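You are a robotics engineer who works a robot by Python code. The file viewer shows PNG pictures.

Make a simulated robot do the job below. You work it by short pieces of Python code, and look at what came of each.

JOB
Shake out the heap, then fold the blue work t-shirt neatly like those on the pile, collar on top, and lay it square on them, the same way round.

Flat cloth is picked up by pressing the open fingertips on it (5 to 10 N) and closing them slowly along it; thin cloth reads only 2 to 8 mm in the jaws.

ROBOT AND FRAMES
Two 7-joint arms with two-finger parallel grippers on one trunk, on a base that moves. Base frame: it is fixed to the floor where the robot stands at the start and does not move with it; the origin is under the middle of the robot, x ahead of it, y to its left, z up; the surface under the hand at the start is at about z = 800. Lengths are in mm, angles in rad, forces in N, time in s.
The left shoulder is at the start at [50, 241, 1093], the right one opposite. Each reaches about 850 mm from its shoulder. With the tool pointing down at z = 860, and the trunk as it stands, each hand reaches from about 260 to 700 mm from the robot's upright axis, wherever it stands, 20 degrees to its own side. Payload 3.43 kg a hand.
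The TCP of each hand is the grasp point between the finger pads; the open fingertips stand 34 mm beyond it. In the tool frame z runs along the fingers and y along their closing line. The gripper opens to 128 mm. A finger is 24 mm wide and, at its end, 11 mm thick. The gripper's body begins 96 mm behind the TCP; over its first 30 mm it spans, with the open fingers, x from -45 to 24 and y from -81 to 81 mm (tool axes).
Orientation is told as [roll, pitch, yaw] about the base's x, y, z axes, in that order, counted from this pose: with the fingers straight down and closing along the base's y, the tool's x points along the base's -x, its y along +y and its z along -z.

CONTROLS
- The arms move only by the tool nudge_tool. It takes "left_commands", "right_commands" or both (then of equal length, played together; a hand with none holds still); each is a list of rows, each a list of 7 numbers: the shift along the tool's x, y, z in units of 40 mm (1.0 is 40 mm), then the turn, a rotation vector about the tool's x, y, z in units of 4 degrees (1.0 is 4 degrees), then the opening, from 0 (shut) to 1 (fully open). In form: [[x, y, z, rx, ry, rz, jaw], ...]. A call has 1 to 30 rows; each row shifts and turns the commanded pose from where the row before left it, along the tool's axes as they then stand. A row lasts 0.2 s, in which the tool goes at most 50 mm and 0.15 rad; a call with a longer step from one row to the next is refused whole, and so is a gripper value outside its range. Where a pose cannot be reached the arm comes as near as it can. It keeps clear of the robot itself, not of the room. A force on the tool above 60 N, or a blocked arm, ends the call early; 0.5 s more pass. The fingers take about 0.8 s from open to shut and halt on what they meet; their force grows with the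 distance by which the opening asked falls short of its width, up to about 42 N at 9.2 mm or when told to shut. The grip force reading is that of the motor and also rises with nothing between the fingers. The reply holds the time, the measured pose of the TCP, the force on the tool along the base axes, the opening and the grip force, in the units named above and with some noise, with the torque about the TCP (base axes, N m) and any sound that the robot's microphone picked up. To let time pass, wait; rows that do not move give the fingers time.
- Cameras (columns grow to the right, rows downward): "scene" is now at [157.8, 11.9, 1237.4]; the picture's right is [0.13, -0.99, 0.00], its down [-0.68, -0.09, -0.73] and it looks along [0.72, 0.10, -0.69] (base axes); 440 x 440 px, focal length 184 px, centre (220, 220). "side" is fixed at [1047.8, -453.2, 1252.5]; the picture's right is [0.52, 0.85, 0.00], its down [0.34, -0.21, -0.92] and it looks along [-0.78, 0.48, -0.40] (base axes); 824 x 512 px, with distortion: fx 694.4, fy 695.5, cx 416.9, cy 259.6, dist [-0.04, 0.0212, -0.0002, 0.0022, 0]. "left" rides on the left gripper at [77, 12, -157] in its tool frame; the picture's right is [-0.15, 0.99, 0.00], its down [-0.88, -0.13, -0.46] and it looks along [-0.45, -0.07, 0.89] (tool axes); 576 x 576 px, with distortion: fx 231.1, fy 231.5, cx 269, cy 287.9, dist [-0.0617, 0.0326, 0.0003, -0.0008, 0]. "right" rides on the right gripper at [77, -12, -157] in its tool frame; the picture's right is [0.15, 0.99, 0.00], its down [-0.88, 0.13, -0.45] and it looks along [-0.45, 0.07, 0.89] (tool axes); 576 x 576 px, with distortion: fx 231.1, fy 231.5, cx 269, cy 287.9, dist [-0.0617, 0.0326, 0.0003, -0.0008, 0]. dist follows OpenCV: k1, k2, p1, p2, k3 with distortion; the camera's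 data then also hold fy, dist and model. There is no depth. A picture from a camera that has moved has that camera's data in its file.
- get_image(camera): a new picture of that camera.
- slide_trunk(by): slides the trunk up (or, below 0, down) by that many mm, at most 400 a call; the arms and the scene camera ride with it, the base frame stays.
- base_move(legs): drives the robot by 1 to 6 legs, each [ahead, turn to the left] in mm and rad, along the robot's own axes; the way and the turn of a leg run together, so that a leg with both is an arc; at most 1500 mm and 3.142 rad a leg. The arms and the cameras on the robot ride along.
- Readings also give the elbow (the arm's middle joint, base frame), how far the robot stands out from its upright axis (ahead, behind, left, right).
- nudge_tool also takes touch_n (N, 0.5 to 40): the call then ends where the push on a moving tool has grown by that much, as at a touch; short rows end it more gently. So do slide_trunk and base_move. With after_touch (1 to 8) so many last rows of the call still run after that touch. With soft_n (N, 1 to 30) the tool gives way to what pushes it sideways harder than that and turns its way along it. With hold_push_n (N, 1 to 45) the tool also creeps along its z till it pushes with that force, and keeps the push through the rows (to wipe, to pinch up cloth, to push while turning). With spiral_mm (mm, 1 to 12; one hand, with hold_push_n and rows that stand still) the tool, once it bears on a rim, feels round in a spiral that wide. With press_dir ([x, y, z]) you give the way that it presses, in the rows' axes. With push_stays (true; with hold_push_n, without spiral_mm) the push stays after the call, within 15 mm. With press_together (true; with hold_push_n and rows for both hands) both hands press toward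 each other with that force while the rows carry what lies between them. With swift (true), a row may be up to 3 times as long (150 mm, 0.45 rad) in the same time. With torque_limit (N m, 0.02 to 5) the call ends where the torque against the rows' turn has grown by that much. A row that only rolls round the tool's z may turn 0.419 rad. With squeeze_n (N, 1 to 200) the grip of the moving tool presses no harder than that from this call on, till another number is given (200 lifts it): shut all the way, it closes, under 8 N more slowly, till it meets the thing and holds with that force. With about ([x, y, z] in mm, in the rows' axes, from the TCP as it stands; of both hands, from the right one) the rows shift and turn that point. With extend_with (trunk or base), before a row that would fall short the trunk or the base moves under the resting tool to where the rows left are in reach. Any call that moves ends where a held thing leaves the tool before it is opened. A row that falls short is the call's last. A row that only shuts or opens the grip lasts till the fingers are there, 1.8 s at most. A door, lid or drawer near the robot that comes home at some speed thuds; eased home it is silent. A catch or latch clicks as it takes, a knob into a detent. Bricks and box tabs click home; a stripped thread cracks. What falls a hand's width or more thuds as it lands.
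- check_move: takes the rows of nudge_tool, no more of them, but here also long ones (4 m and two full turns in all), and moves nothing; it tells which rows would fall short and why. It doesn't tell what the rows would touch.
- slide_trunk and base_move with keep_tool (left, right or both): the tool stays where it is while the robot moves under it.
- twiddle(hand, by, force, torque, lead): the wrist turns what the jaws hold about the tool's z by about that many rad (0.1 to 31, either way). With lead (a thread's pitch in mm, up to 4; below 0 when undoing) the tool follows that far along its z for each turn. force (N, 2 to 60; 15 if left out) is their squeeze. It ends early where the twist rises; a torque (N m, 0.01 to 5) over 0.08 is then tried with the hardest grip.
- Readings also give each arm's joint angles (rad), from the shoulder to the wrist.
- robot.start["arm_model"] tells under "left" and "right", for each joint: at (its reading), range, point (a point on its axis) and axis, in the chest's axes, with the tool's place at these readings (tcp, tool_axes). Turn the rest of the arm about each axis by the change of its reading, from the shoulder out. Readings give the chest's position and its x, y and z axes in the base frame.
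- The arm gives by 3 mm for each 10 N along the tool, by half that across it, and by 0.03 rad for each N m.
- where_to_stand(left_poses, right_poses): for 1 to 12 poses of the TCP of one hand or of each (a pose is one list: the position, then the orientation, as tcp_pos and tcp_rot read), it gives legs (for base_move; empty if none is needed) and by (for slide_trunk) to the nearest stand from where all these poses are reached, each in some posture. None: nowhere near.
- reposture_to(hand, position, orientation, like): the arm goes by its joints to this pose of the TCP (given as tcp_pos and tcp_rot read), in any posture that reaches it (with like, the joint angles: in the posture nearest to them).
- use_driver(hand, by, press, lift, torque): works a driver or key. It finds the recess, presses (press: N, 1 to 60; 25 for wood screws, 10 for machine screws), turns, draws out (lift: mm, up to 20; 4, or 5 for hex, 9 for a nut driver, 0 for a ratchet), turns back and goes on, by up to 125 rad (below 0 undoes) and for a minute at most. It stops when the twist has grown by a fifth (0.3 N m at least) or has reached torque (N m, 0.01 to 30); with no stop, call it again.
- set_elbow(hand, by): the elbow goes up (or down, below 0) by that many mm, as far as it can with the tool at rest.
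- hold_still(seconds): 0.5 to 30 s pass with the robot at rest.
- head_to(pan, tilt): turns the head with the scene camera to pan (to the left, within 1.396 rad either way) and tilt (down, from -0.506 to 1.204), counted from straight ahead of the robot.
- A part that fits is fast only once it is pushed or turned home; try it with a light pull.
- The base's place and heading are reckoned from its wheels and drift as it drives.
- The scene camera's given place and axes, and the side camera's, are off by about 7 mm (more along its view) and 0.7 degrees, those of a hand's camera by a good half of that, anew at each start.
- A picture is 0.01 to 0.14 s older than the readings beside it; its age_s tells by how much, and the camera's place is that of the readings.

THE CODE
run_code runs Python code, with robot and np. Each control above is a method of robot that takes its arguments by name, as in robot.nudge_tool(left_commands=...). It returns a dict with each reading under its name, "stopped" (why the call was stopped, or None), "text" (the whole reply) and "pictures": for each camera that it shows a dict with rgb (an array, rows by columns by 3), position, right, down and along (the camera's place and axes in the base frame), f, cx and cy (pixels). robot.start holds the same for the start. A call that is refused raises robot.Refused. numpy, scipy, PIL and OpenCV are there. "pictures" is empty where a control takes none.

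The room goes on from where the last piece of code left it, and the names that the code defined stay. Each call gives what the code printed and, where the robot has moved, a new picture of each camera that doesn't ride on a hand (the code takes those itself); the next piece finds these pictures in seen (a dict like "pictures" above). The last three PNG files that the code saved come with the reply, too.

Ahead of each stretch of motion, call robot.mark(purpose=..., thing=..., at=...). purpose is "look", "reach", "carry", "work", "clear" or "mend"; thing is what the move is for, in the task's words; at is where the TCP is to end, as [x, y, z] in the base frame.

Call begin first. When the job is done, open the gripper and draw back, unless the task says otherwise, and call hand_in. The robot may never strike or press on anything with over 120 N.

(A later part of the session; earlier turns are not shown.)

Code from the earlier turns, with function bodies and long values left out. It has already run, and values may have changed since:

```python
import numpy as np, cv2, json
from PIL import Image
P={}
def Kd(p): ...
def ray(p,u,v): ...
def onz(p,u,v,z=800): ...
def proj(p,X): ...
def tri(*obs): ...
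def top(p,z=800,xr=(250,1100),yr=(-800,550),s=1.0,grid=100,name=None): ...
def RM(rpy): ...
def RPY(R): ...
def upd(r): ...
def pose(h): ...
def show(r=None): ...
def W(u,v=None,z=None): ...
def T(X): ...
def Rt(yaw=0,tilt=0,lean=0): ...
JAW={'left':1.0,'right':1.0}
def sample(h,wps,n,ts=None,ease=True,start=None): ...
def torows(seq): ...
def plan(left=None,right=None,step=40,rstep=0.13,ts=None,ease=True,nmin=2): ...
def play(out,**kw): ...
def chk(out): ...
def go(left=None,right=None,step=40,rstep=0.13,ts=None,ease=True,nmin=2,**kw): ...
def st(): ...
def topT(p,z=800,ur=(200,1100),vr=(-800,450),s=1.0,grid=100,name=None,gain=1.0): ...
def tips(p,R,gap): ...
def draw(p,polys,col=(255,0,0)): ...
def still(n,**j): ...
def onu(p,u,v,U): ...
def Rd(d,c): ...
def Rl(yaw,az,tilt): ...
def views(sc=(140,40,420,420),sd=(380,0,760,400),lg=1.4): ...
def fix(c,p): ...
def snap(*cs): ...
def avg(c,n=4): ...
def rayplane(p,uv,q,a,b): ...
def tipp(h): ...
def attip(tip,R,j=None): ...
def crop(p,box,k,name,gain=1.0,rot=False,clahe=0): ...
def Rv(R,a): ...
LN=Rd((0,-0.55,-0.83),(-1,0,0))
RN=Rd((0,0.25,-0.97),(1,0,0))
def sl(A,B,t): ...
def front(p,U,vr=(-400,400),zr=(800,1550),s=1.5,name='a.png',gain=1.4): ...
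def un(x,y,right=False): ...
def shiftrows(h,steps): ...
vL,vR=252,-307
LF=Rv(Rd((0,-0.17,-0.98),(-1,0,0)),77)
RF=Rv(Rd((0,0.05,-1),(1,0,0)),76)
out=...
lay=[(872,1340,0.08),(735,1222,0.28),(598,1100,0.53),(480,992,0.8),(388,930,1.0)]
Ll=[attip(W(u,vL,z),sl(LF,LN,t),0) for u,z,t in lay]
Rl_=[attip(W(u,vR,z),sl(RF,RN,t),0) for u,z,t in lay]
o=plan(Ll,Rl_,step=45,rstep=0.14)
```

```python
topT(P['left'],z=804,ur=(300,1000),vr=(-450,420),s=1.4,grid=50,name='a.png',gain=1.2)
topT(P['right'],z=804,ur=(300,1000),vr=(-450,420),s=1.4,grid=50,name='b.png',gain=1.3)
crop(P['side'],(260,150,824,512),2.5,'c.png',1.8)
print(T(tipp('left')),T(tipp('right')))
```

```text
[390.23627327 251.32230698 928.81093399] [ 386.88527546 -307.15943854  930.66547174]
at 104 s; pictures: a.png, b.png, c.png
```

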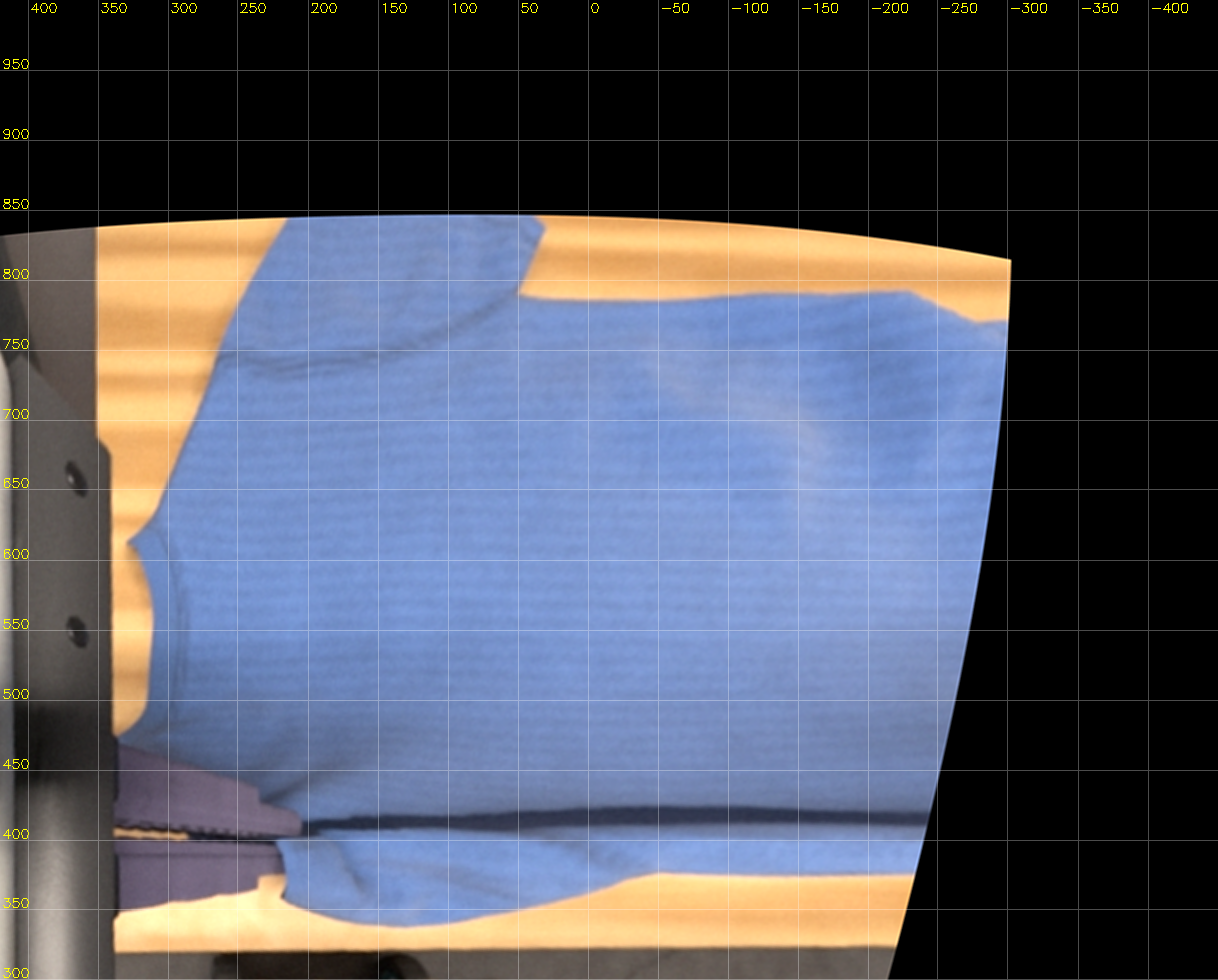

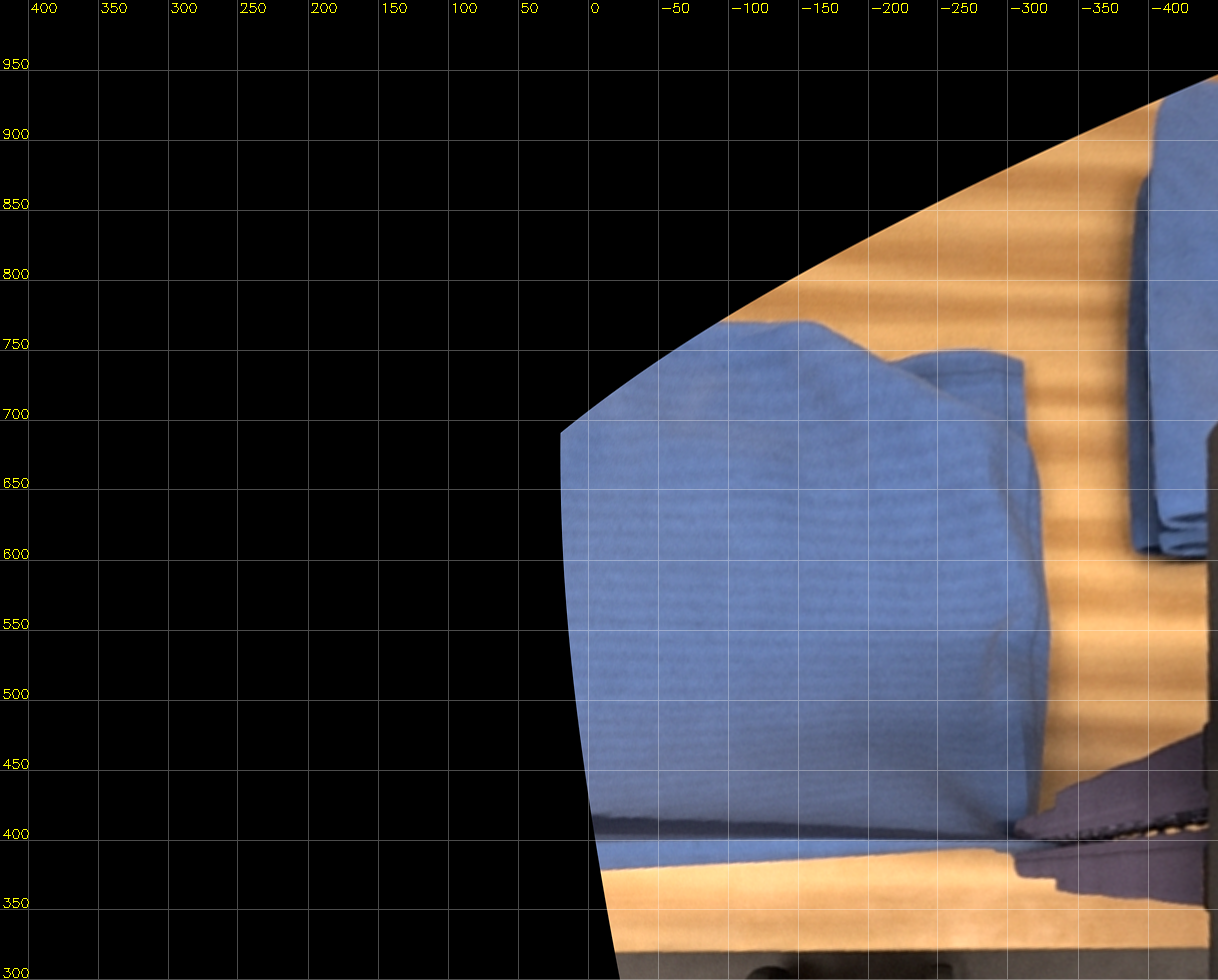

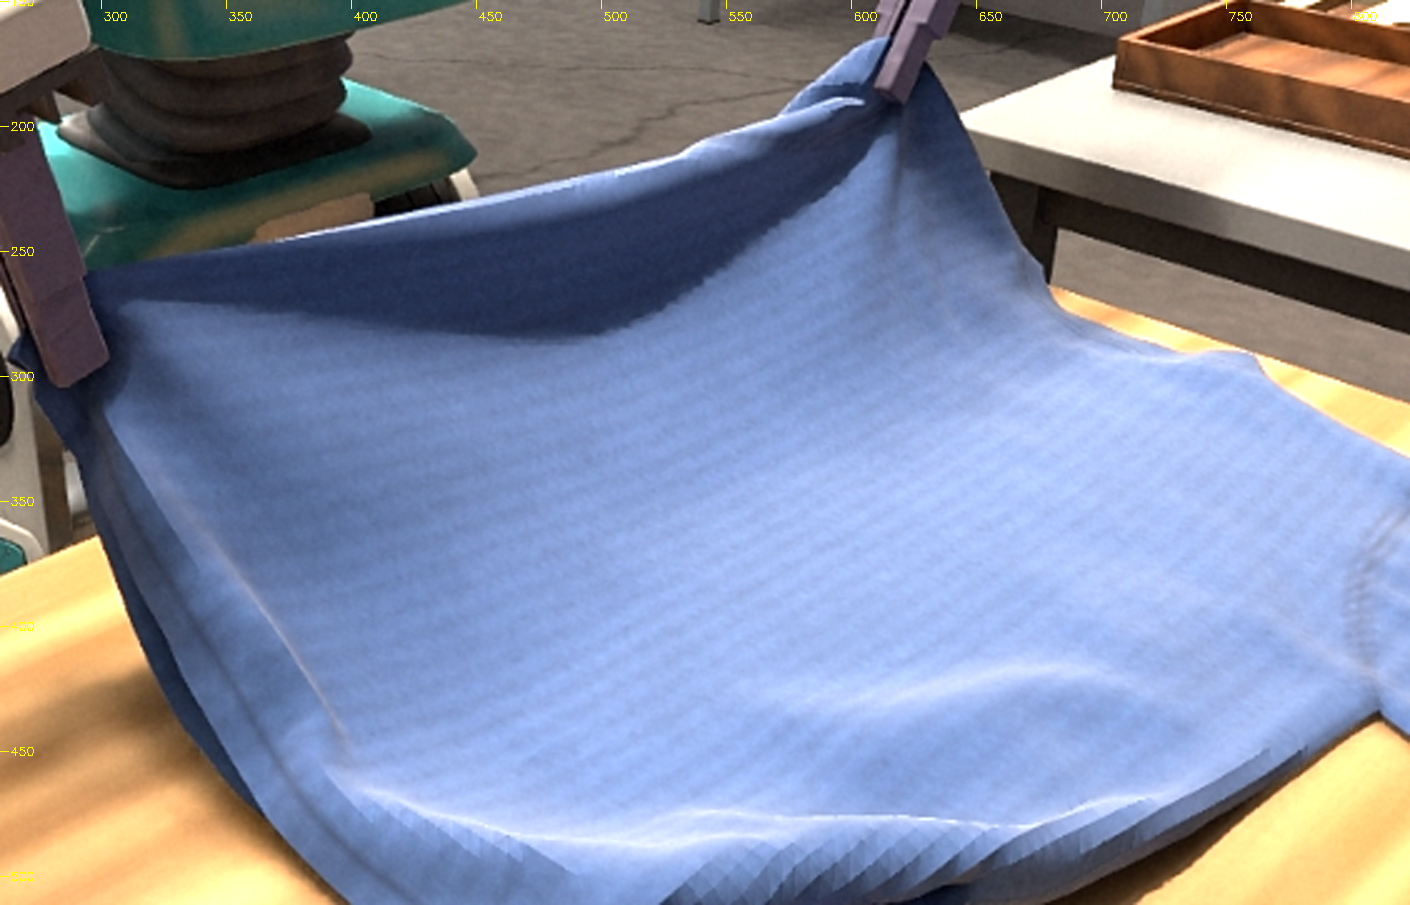

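```python
avg('right',8);avg('scene',8);avg('side',6)
q=dict(P['right']); q['rgb']=q['rgb'][::-1,::-1]
crop(q,(0,260,200,440),6,'a.png',1.4,clahe=3)
crop(P['scene'],(240,180,330,245),12,'b.png',1.4,clahe=3)
crop(P['side'],(340,420,824,512),3.5,'c.png',1.8,clahe=2)
```

```text
at 104 s; pictures: a.png, b.png, c.png
```

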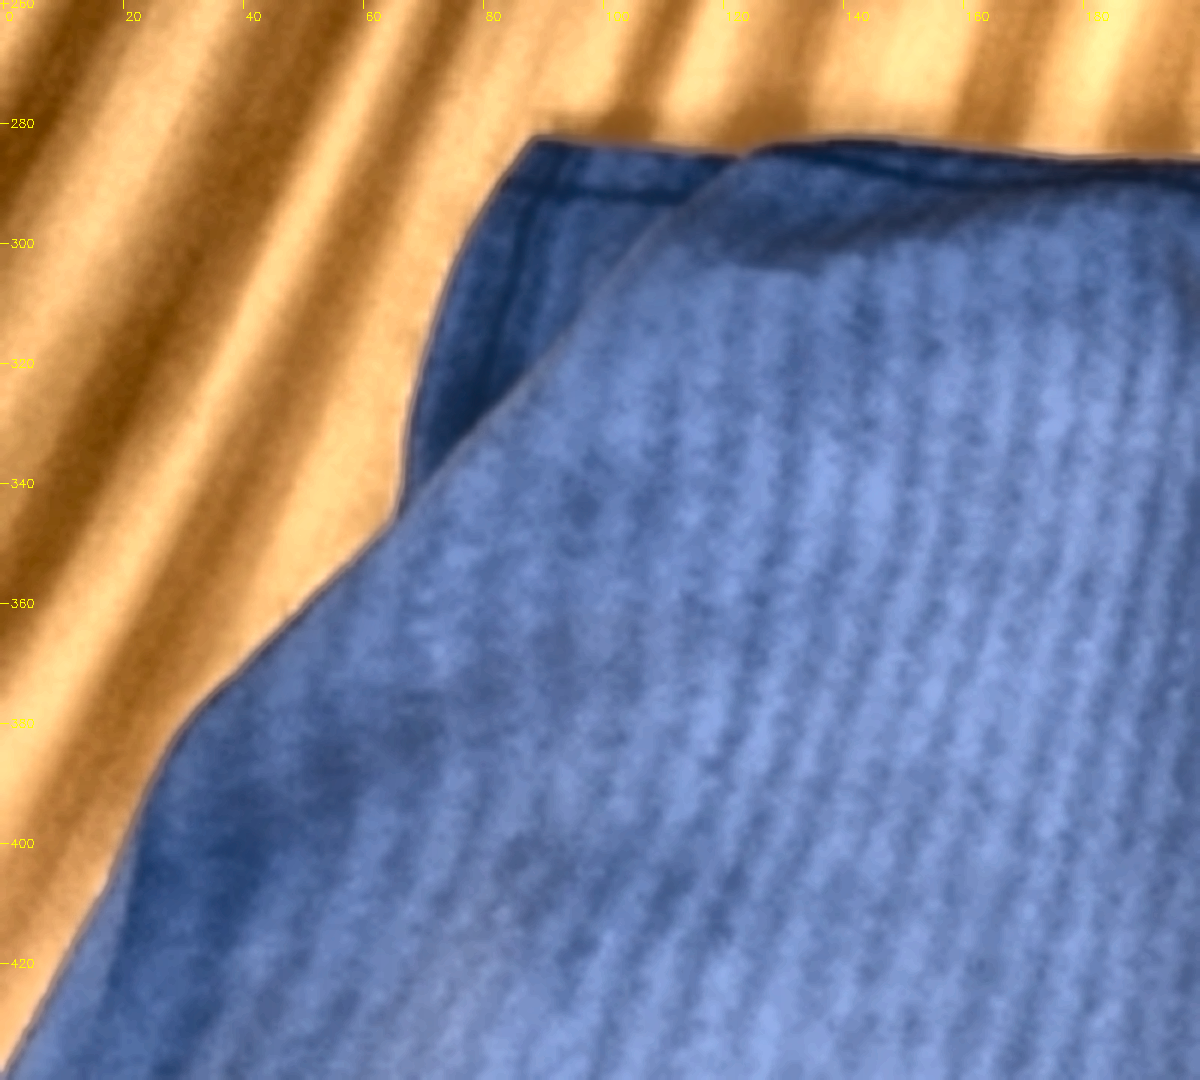

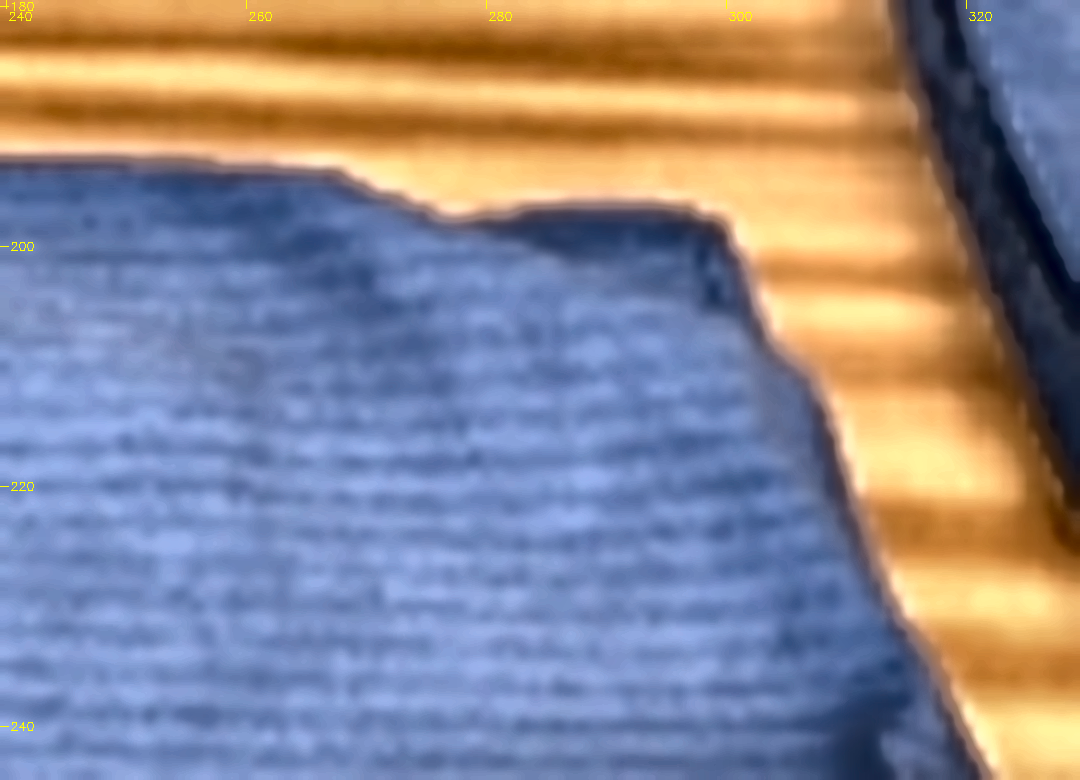

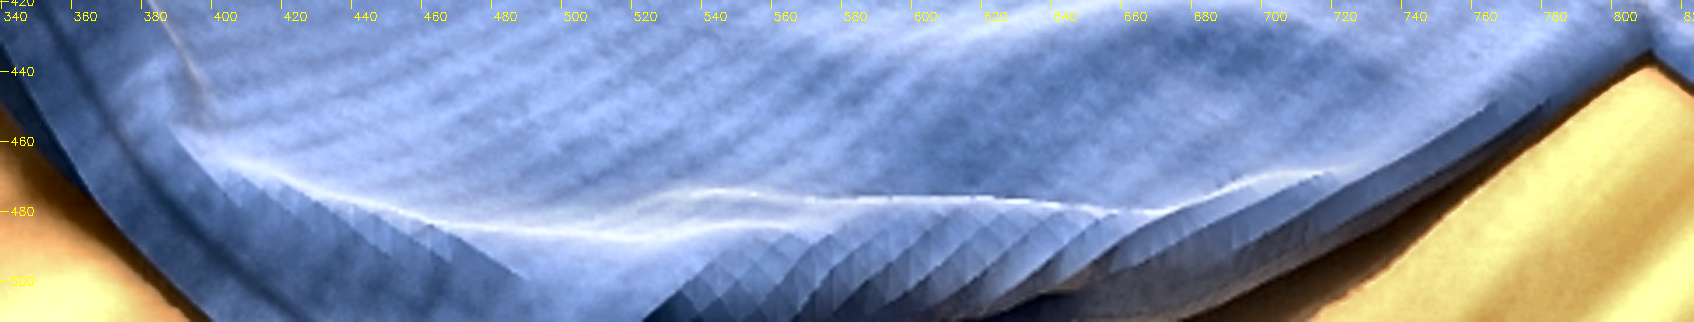

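```python
robot.mark(purpose='work',thing='fold the near side of the t-shirt in',at=W(490,-314,858).tolist())
fold=[(388,900,0),(402,878,-8),(435,860,-18),(460,842,-28),(472,829,-35)]
L=[attip(W(u,vL+1,z),Rv(LN,a),0) for u,z,a in fold]; Rr=[attip(W(u,vR-1,z),Rv(RN,a),0) for u,z,a in fold]
o=plan(L,Rr,step=18,rstep=0.08); r=chk(o)
def looktop(z=806,ur=(280,960),vr=(-430,400)):
    for c in ['scene','side','left','right']: avg(c,3)
    topT(P['scene'],z=z,ur=ur,vr=vr,s=1.5,grid=50,name='a.png',gain=1.3)
    Image.fromarray(cv2.resize(np.clip(np.hstack([P['left']['rgb'],P['right']['rgb']])*1.2,0,255).astype(np.uint8),None,fx=1.5,fy=1.5,interpolation=cv2.INTER_CUBIC)).save('c.png')
if 'every row' in r['text']:
    play(o); st(); looktop()
```

```text
13 rows: every row is in reach
left uvz [488.1 271.9 851.8] dir [-0.48 -0.55 -0.68] close [-0.82  0.    0.57] F [-1.5  1.2 -0.8] gap 2.6 gf 12.6 q [1.426, 0.806, -2.115, 1.121, -0.628, 1.429, -1.408]
right uvz [ 490.6 -315.8  855.5] dir [-0.56  0.25 -0.79] close [ 0.82  0.   -0.58] F [-1.4 -0.6  0. ] gap 2.6 gf 19.0 q [1.485, 0.768, -2.094, 1.164, -0.929, 1.518, -1.269]
t 107.3 base [90.8, 11.7, 0.186] chest [89.0, 8.8, 1227.7] stopped None
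at 107 s; pictures: scene, side, a.png, c.png
```

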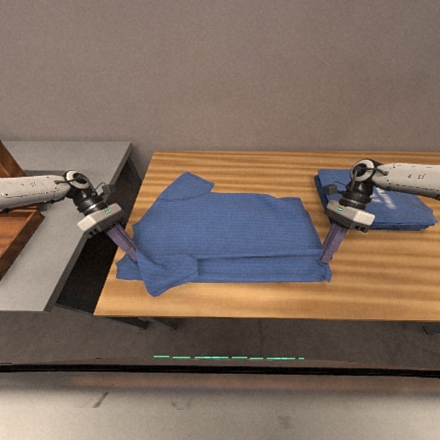

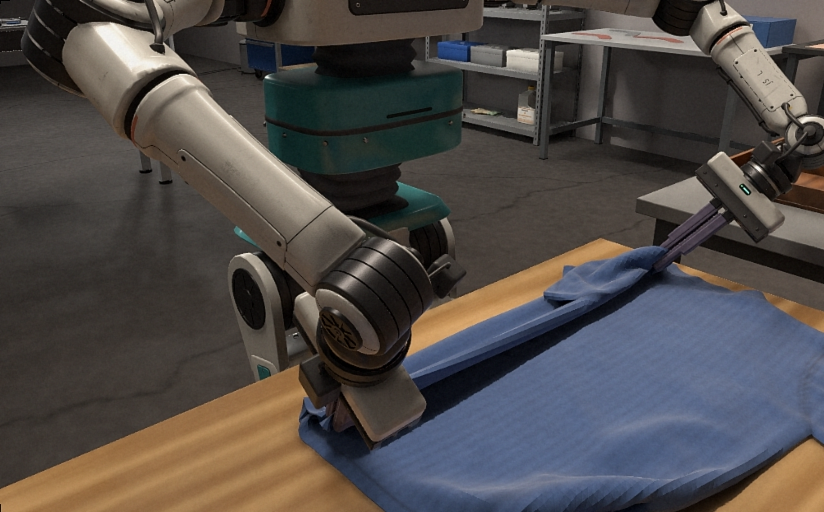

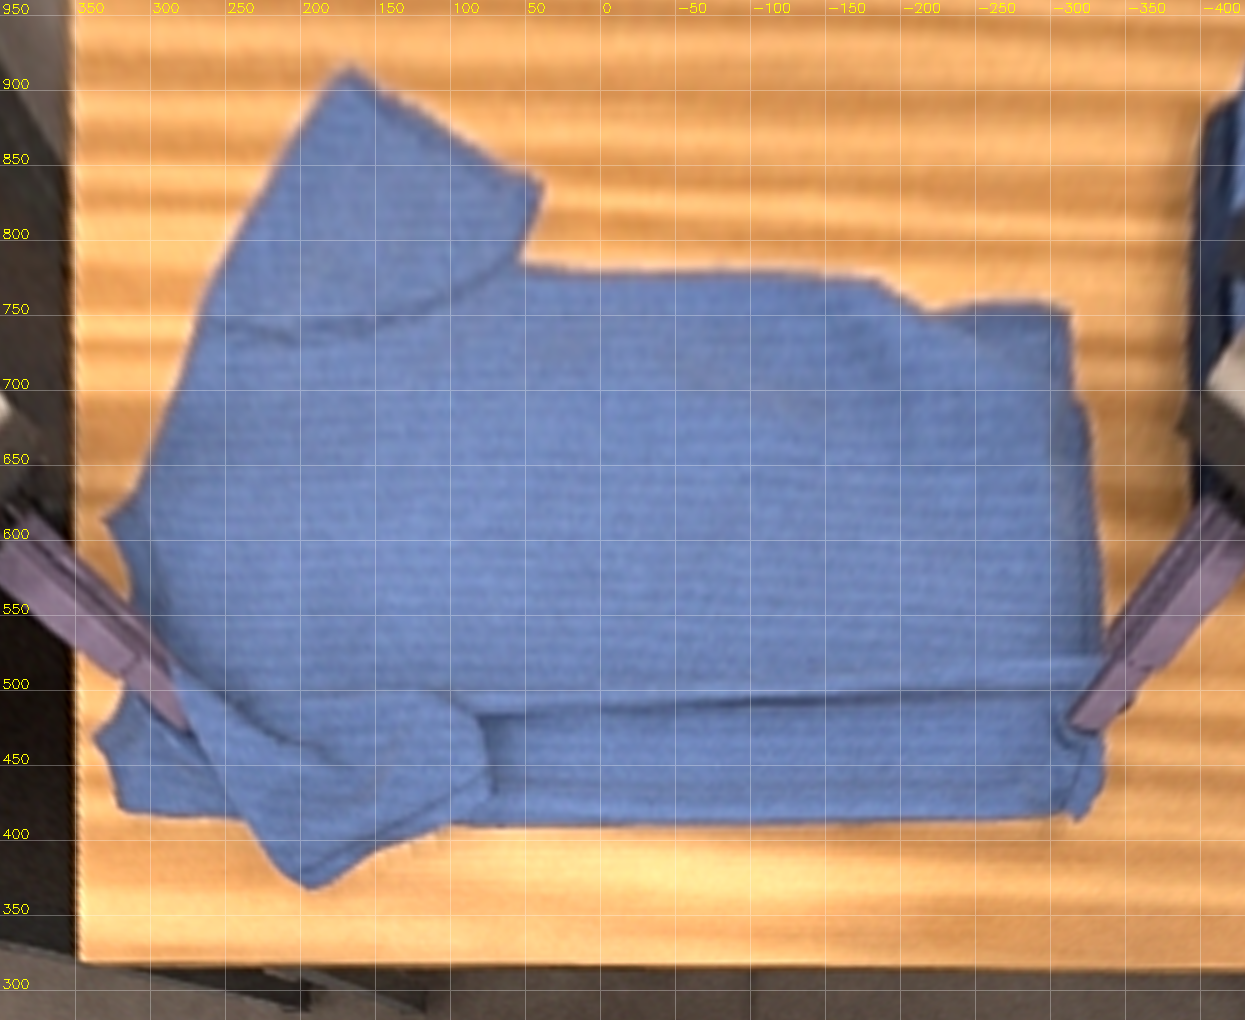

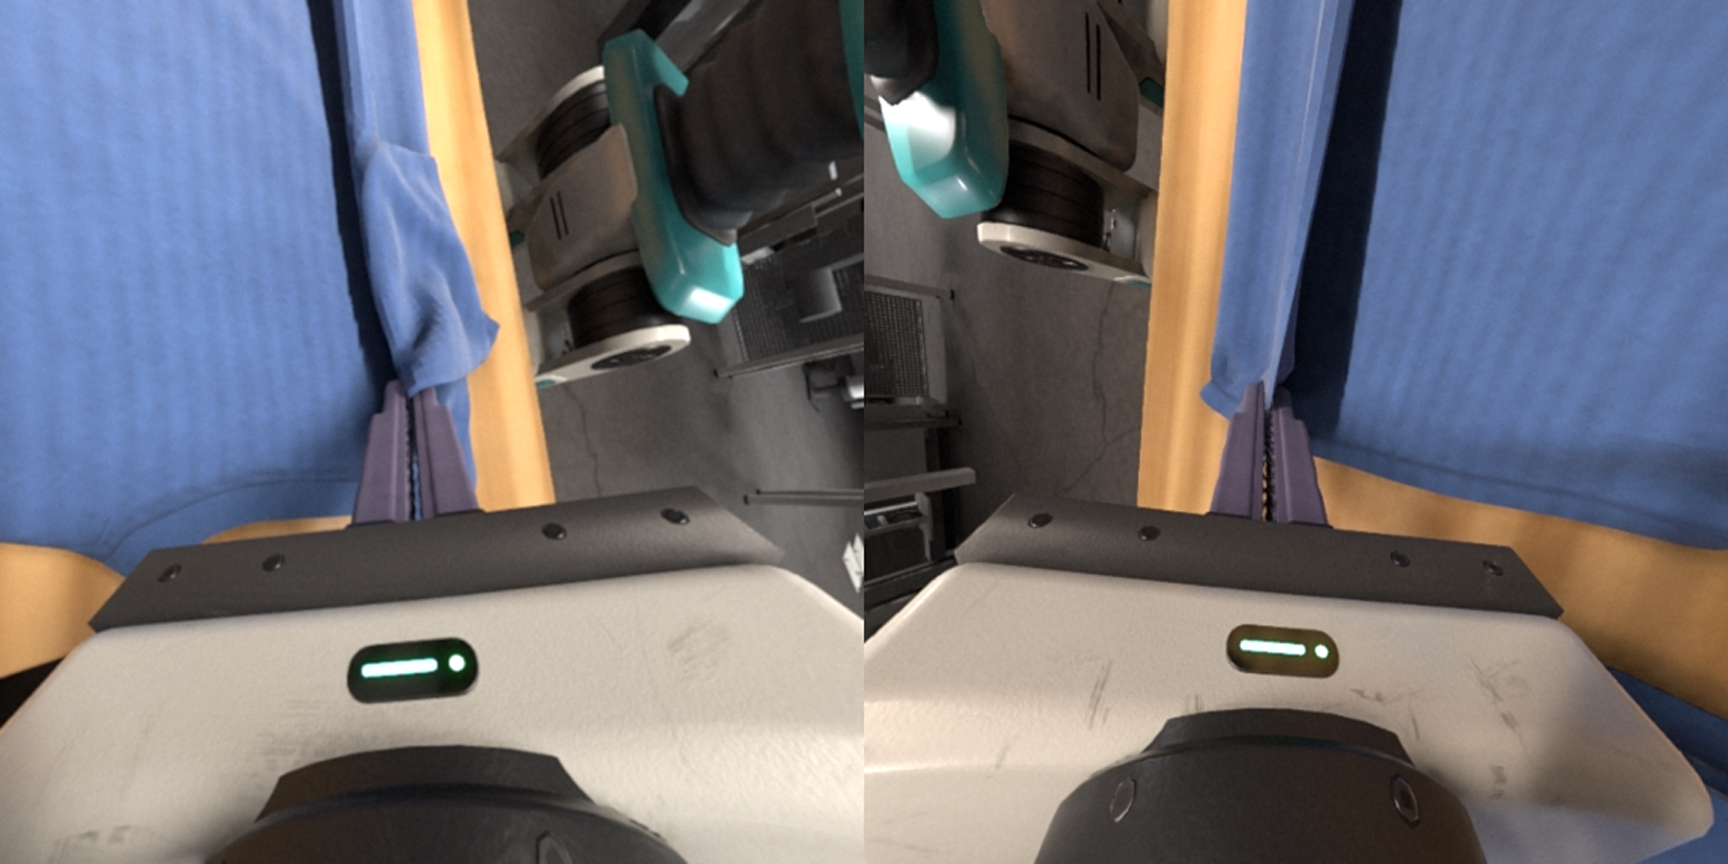

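```python
robot.mark(purpose='reach',thing='near sleeve of the t-shirt',at=W(382,192,836).tolist())
play({'left':[[0,0,0,0,0,0,0.16]]})
p,R=pose('left'); t0=tipp('left')
L=[attip(t0-R[:,2]*50,R,0.2),attip(W(450,255,915),Rl(50,-120,22),0.4),attip(W(378,194,865),Rt(0,10),0.52)]
o=plan(L,None,step=30,rstep=0.145); r=chk(o)
if 'every row' in r['text']:
    play(o); st(); looktop()
    topT(P['left'],z=805,ur=(300,560),vr=(40,360),s=4,grid=20,name='b.png',gain=1.2)
```

```text
19 rows: every row is in reach
left uvz [376.1 194.8 898.3] dir [ 0.15  0.   -0.99] close [-0.01  1.   -0.  ] F [-1.7  1.   1.4] gap 65.7 gf 0.1 q [1.747, 0.911, -2.218, 2.512, -2.096, 1.203, -1.44]
right uvz [ 490.5 -316.1  855.5] dir [-0.56  0.25 -0.79] close [ 0.82  0.   -0.57] F [-1.5  0.8 -0.2] gap 2.6 gf 19.0 q [1.489, 0.771, -2.094, 1.169, -0.93, 1.518, -1.265]
t 116.8 base [90.8, 11.7, 0.186] chest [88.9, 8.8, 1226.1] stopped None
at 117 s; pictures: scene, side, a.png, c.png, b.png
```

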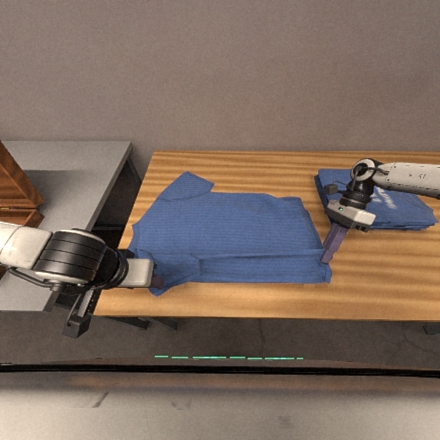

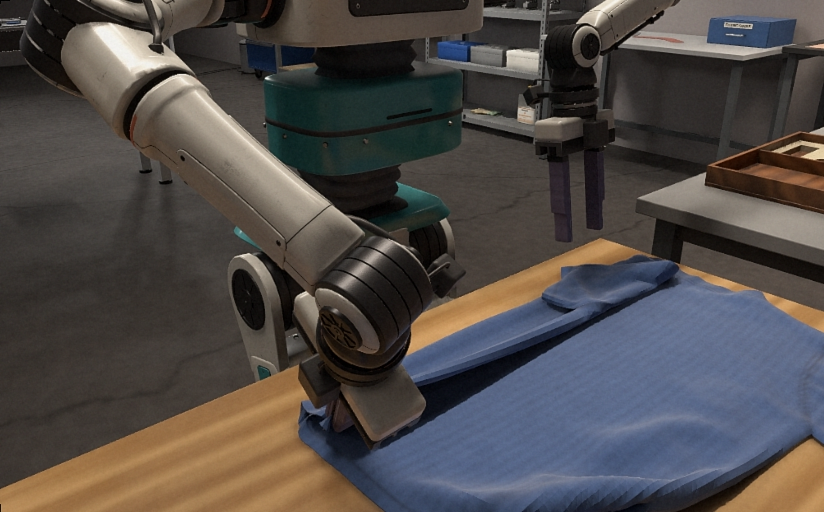

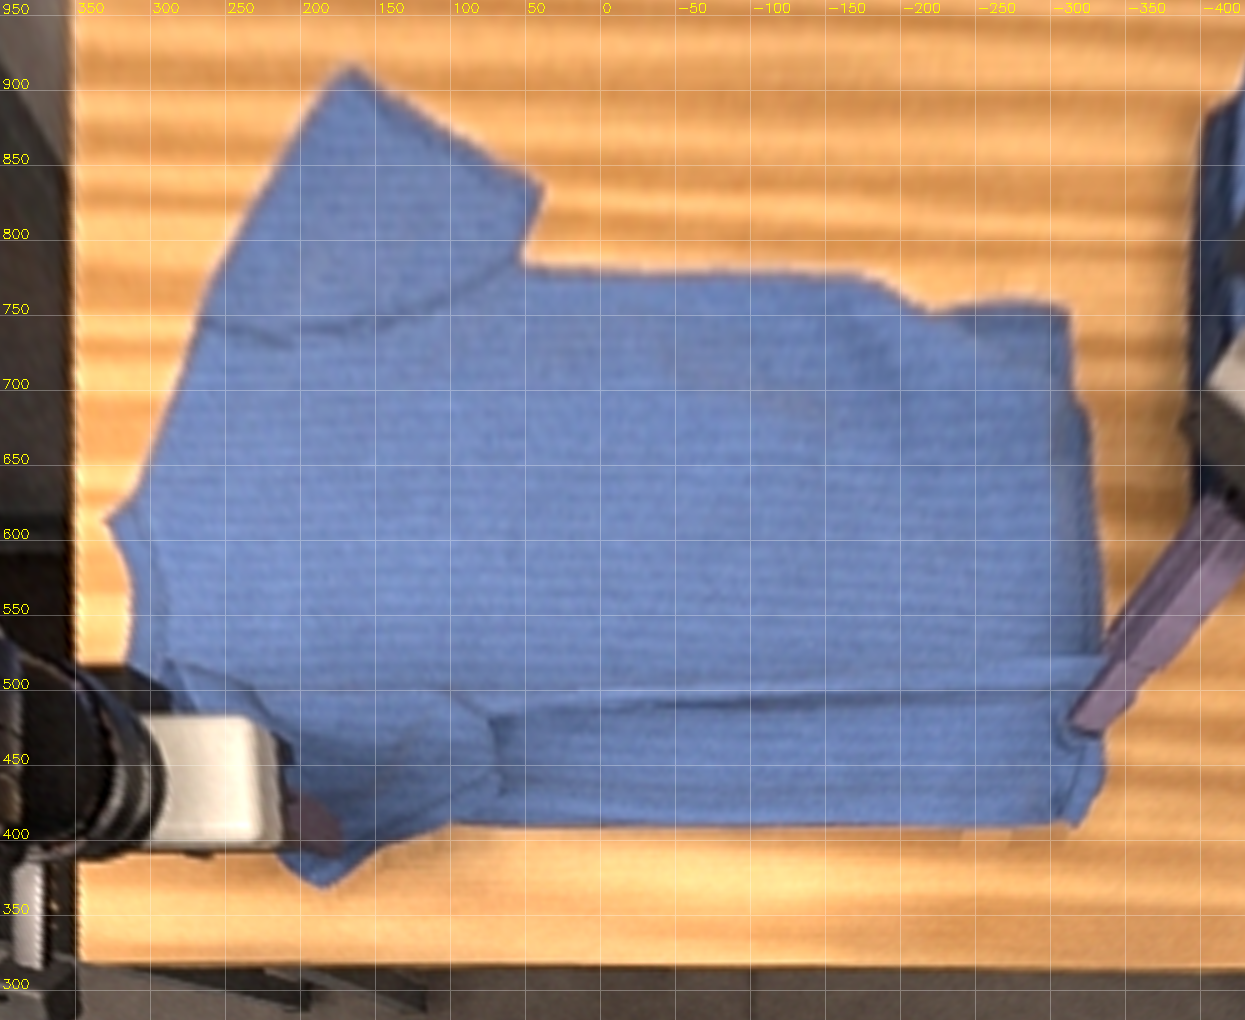

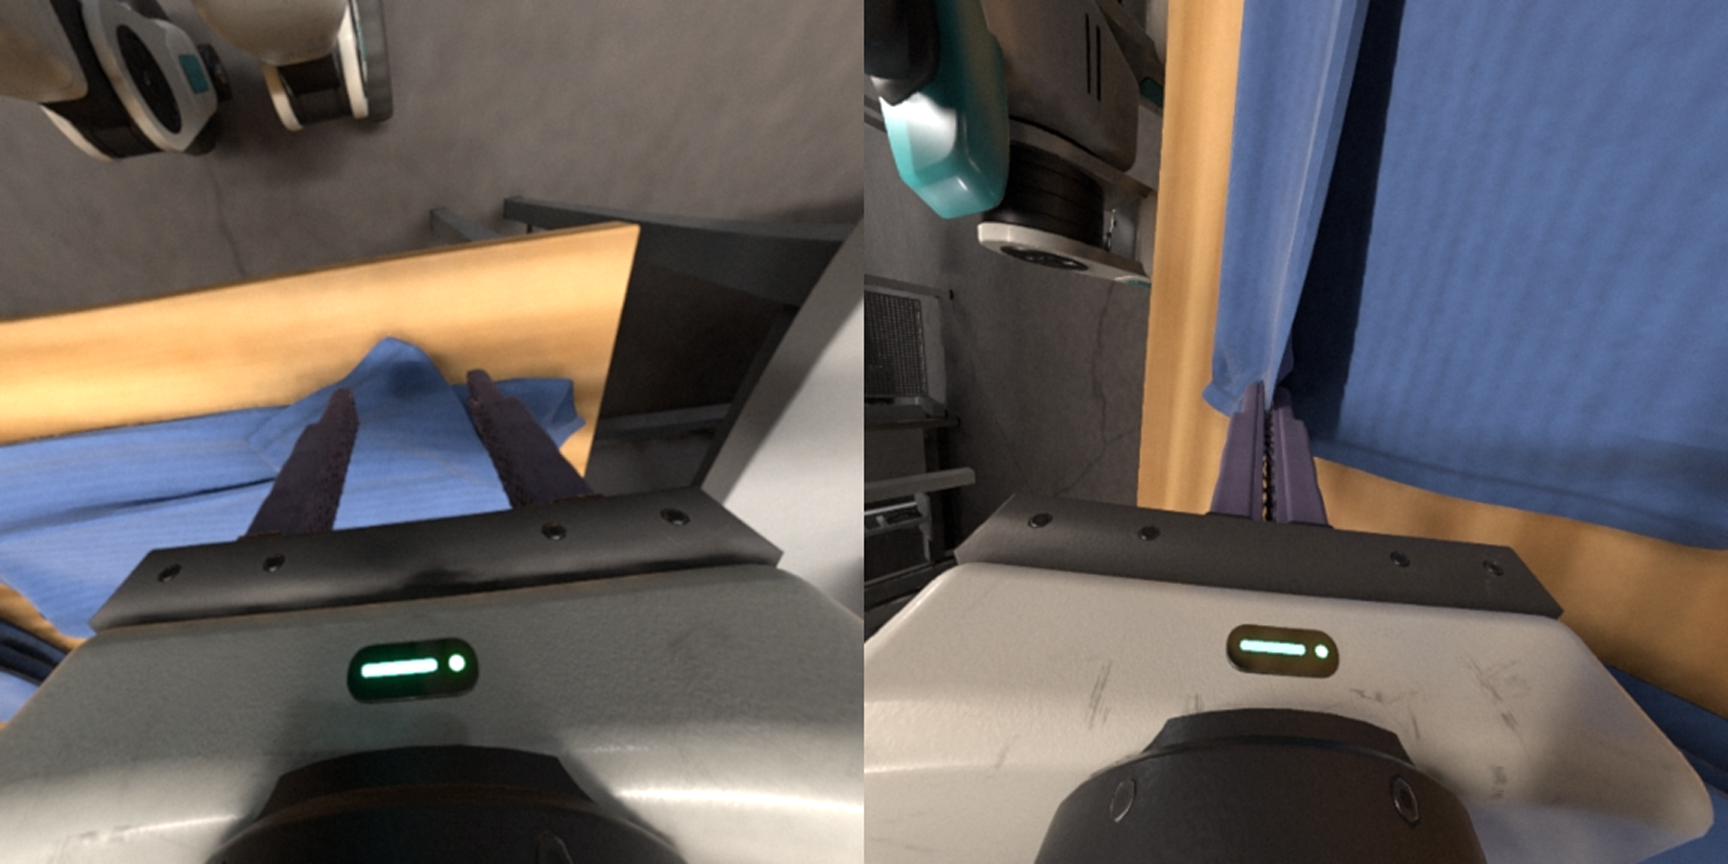

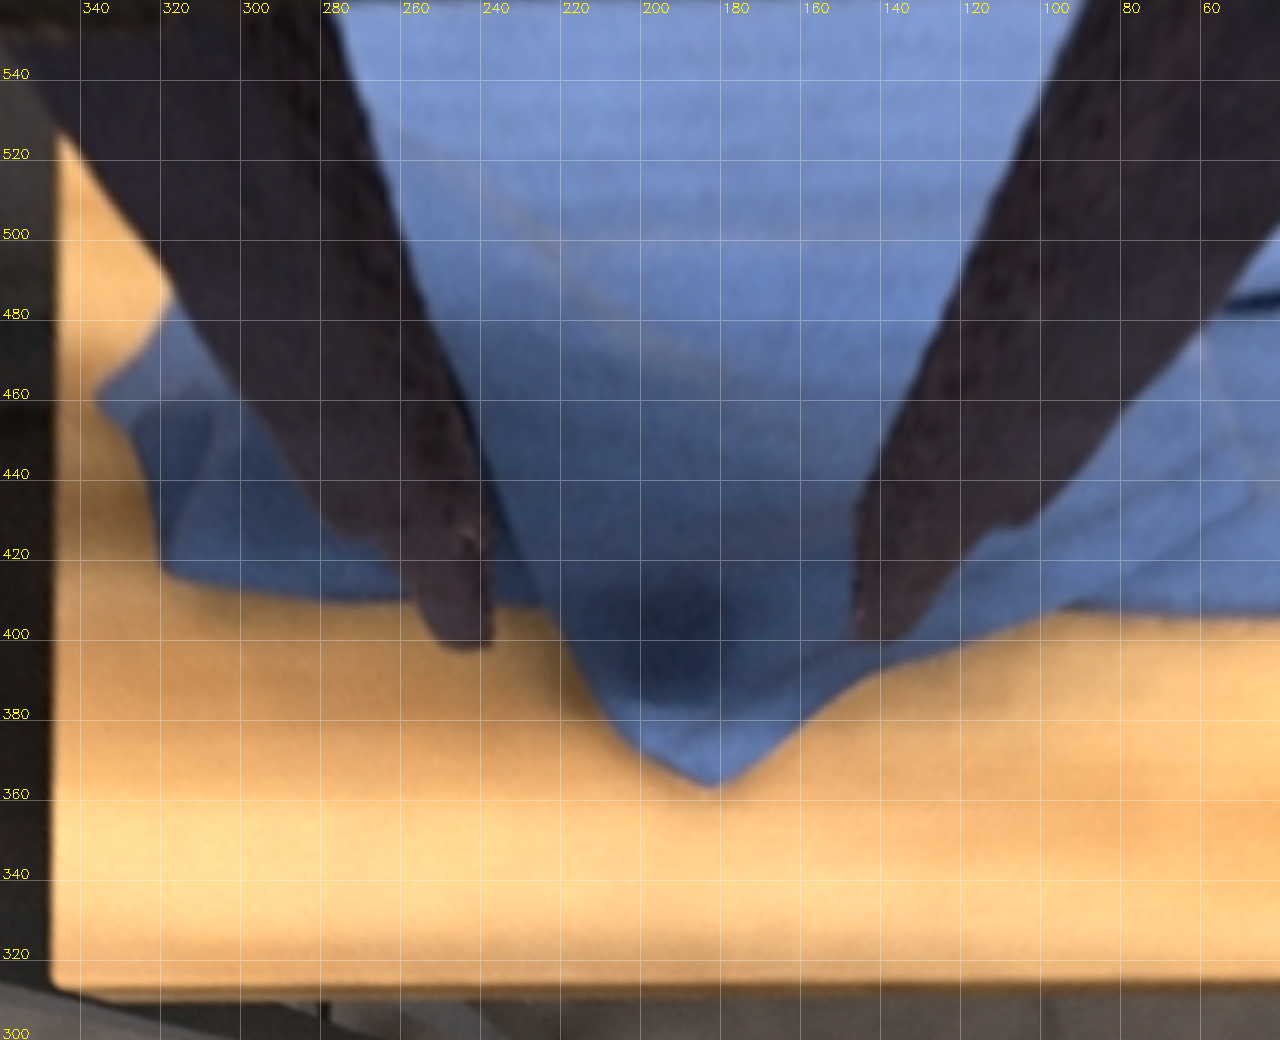

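```python
def pinch(hands,force=5,js=(0.6,0.3,0,0),**kw):
    rows={h:[[0,0,0,0,0,0,JAW[h]]]*2+[[0,0,0,0,0,0,JAW[h]*j] for j in js] for h in hands}
    return play(rows,hold_push_n=force,**kw)
go([attip(W(381,184,805),Rt(0,0),0.5)],step=22); st()
pinch(['left']); st()
avg('left',2); avg('side',2); crop(P['left'],(170,180,390,360),4,'a.png',1.6); crop(P['side'],(500,200,720,330),5,'b.png',1.8)
```

```text
left uvz [380.  184.  839.9] dir [ 0.01  0.   -1.  ] close [-0.  1.  0.] F [-2.5  1.7  0. ] gap 65.7 gf 0.0 q [1.604, 0.796, -2.227, 2.29, -2.012, 1.093, -1.548]
right uvz [ 490.5 -316.1  855.5] dir [-0.56  0.25 -0.79] close [ 0.82  0.   -0.57] F [-1.6  0.9 -0.1] gap 2.6 gf 18.8 q [1.489, 0.771, -2.094, 1.169, -0.93, 1.518, -1.265]
t 118.1 base [90.8, 11.7, 0.186] chest [88.9, 8.8, 1226.1] stopped None
left uvz [380.3 184.1 835.5] dir [ 0.01 -0.   -1.  ] close [0. 1. 0.] F [-2.5  0.7  5.8] gap 4.0 gf 42.1 q [1.588, 0.794, -2.227, 2.281, -2.028, 1.089, -1.552]
right uvz [ 490.3 -316.   855.6] dir [-0.56  0.25 -0.79] close [ 0.82  0.   -0.57] F [-1.7  0.9 -0.4] gap 2.6 gf 18.6 q [1.489, 0.771, -2.094, 1.169, -0.93, 1.518, -1.265]
t 125.8 base [90.8, 11.7, 0.186] chest [88.7, 8.6, 1226.2] stopped None
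at 126 s; pictures: scene, side, a.png, b.png
```

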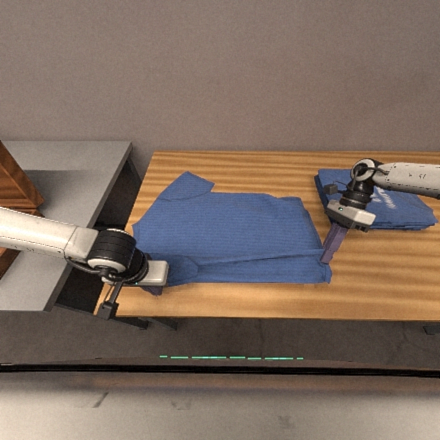

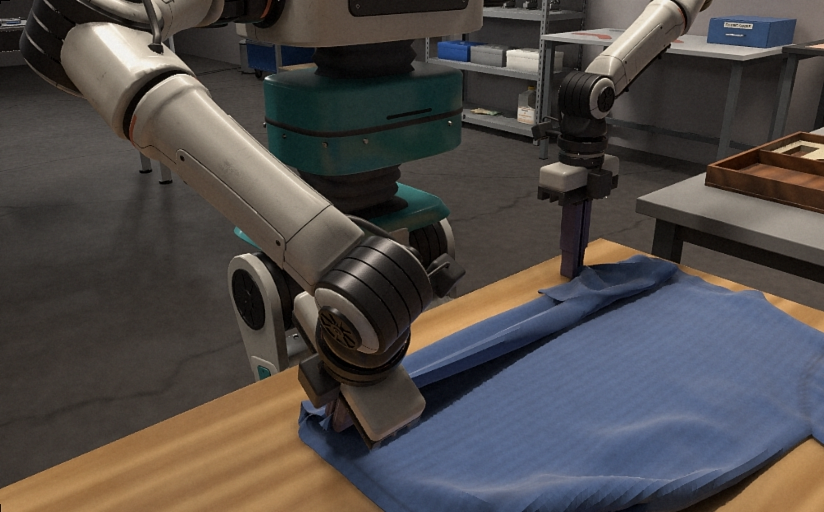

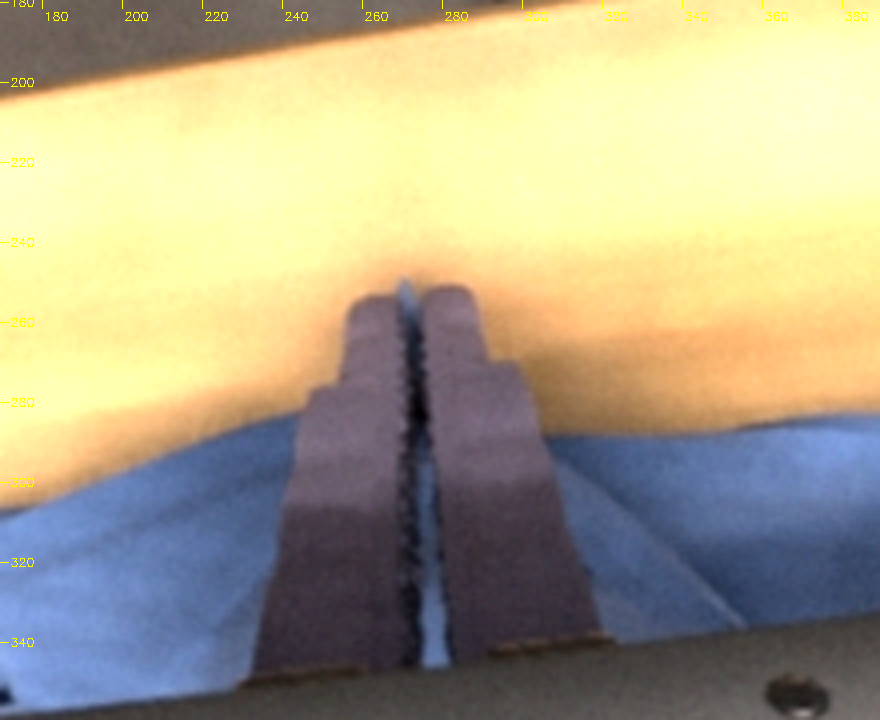

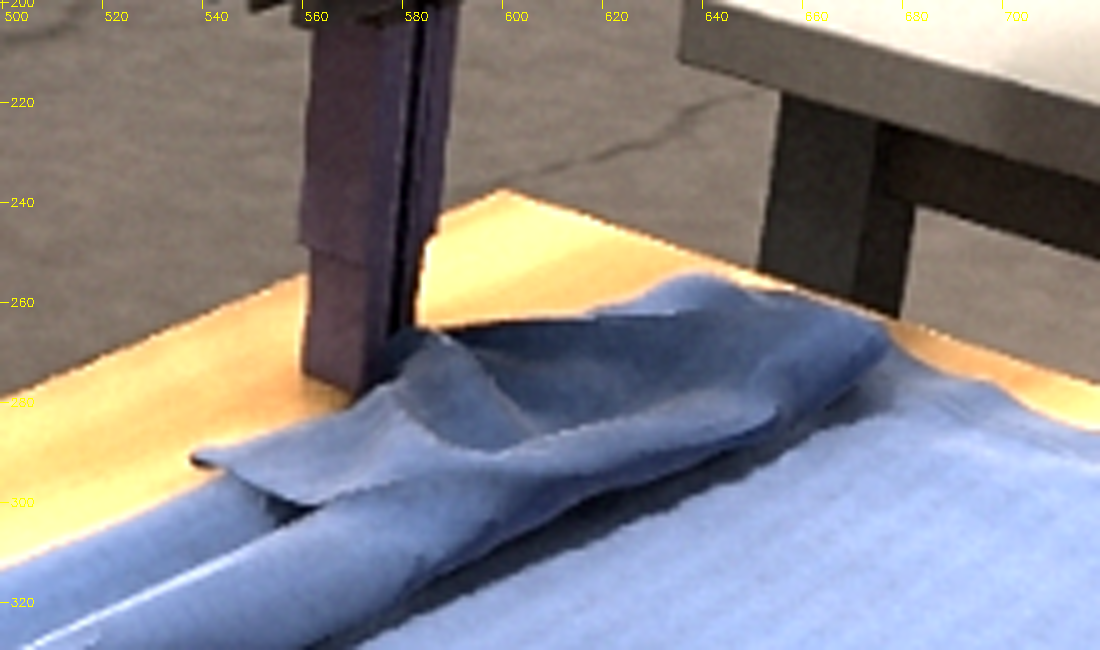

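```python
robot.mark(purpose='work',thing='lay the near sleeve across the back',at=W(636,174,848).tolist())
L=[attip(W(u,v,z),Rt(0,a),0) for u,v,z,a in [(388,184,845,-4),(430,182,898,-14),(500,179,920,-26),(570,176,880,-38),(612,174,824,-48)]]
o=plan(L,None,step=28,rstep=0.1); r=chk(o)
if 'every row' in r['text']:
    play(o); st(); looktop(); crop(P['side'],(480,200,824,400),4,'b.png',1.8)
```

```text
17 rows: left hand would fall short: row 13, 14, 15, 16, 17 (row 13: the arm is stretched; short by 12.0 mm and 0.035 rad; no clear posture reaches the last pose from here; it does with the base 200.0 mm ahead and 0.0 to the left; with extend_with the robot looks for a place from which the rows are in reach)
at 126 s; pictures: scene, side
```

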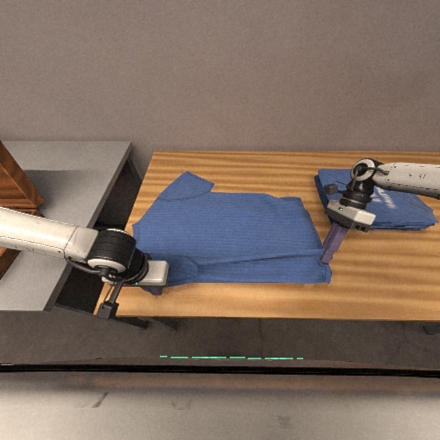

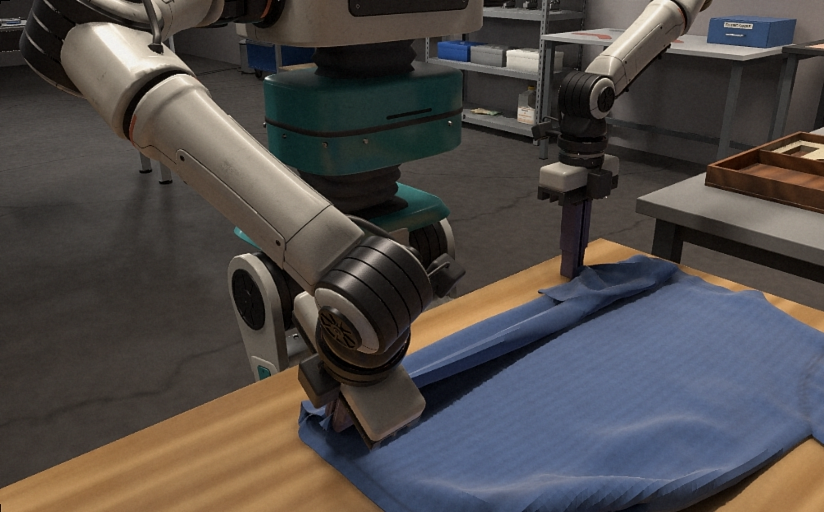

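```python
L=[attip(W(u,v,z),Rt(0,a),0) for u,v,z,a in [(388,184,845,-4),(430,182,898,-12),(500,179,920,-18),(570,176,880,-20),(610,174,826,-20)]]
o=plan(L,None,step=28,rstep=0.1); r=chk(o)
if 'every row' in r['text']:
    play(o); st(); looktop(); crop(P['side'],(480,200,824,400),4,'b.png',1.8)
```

```text
16 rows: every row is in reach
left uvz [620.8 174.  855.7] dir [-0.34  0.   -0.94] close [0. 1. 0.] F [-2.3  0.8  0.6] gap 4.0 gf 41.7 q [1.426, 0.216, -1.908, 0.705, -1.223, 1.538, -2.702]
right uvz [ 490.6 -316.2  855.5] dir [-0.56  0.25 -0.79] close [ 0.82  0.   -0.57] F [-2.2 -0.  -0.1] gap 2.6 gf 19.1 q [1.489, 0.771, -2.094, 1.169, -0.93, 1.518, -1.265]
t 129.3 base [90.8, 11.7, 0.186] chest [89.0, 8.7, 1226.6] stopped None
at 129 s; pictures: scene, side, a.png, c.png, b.png
```

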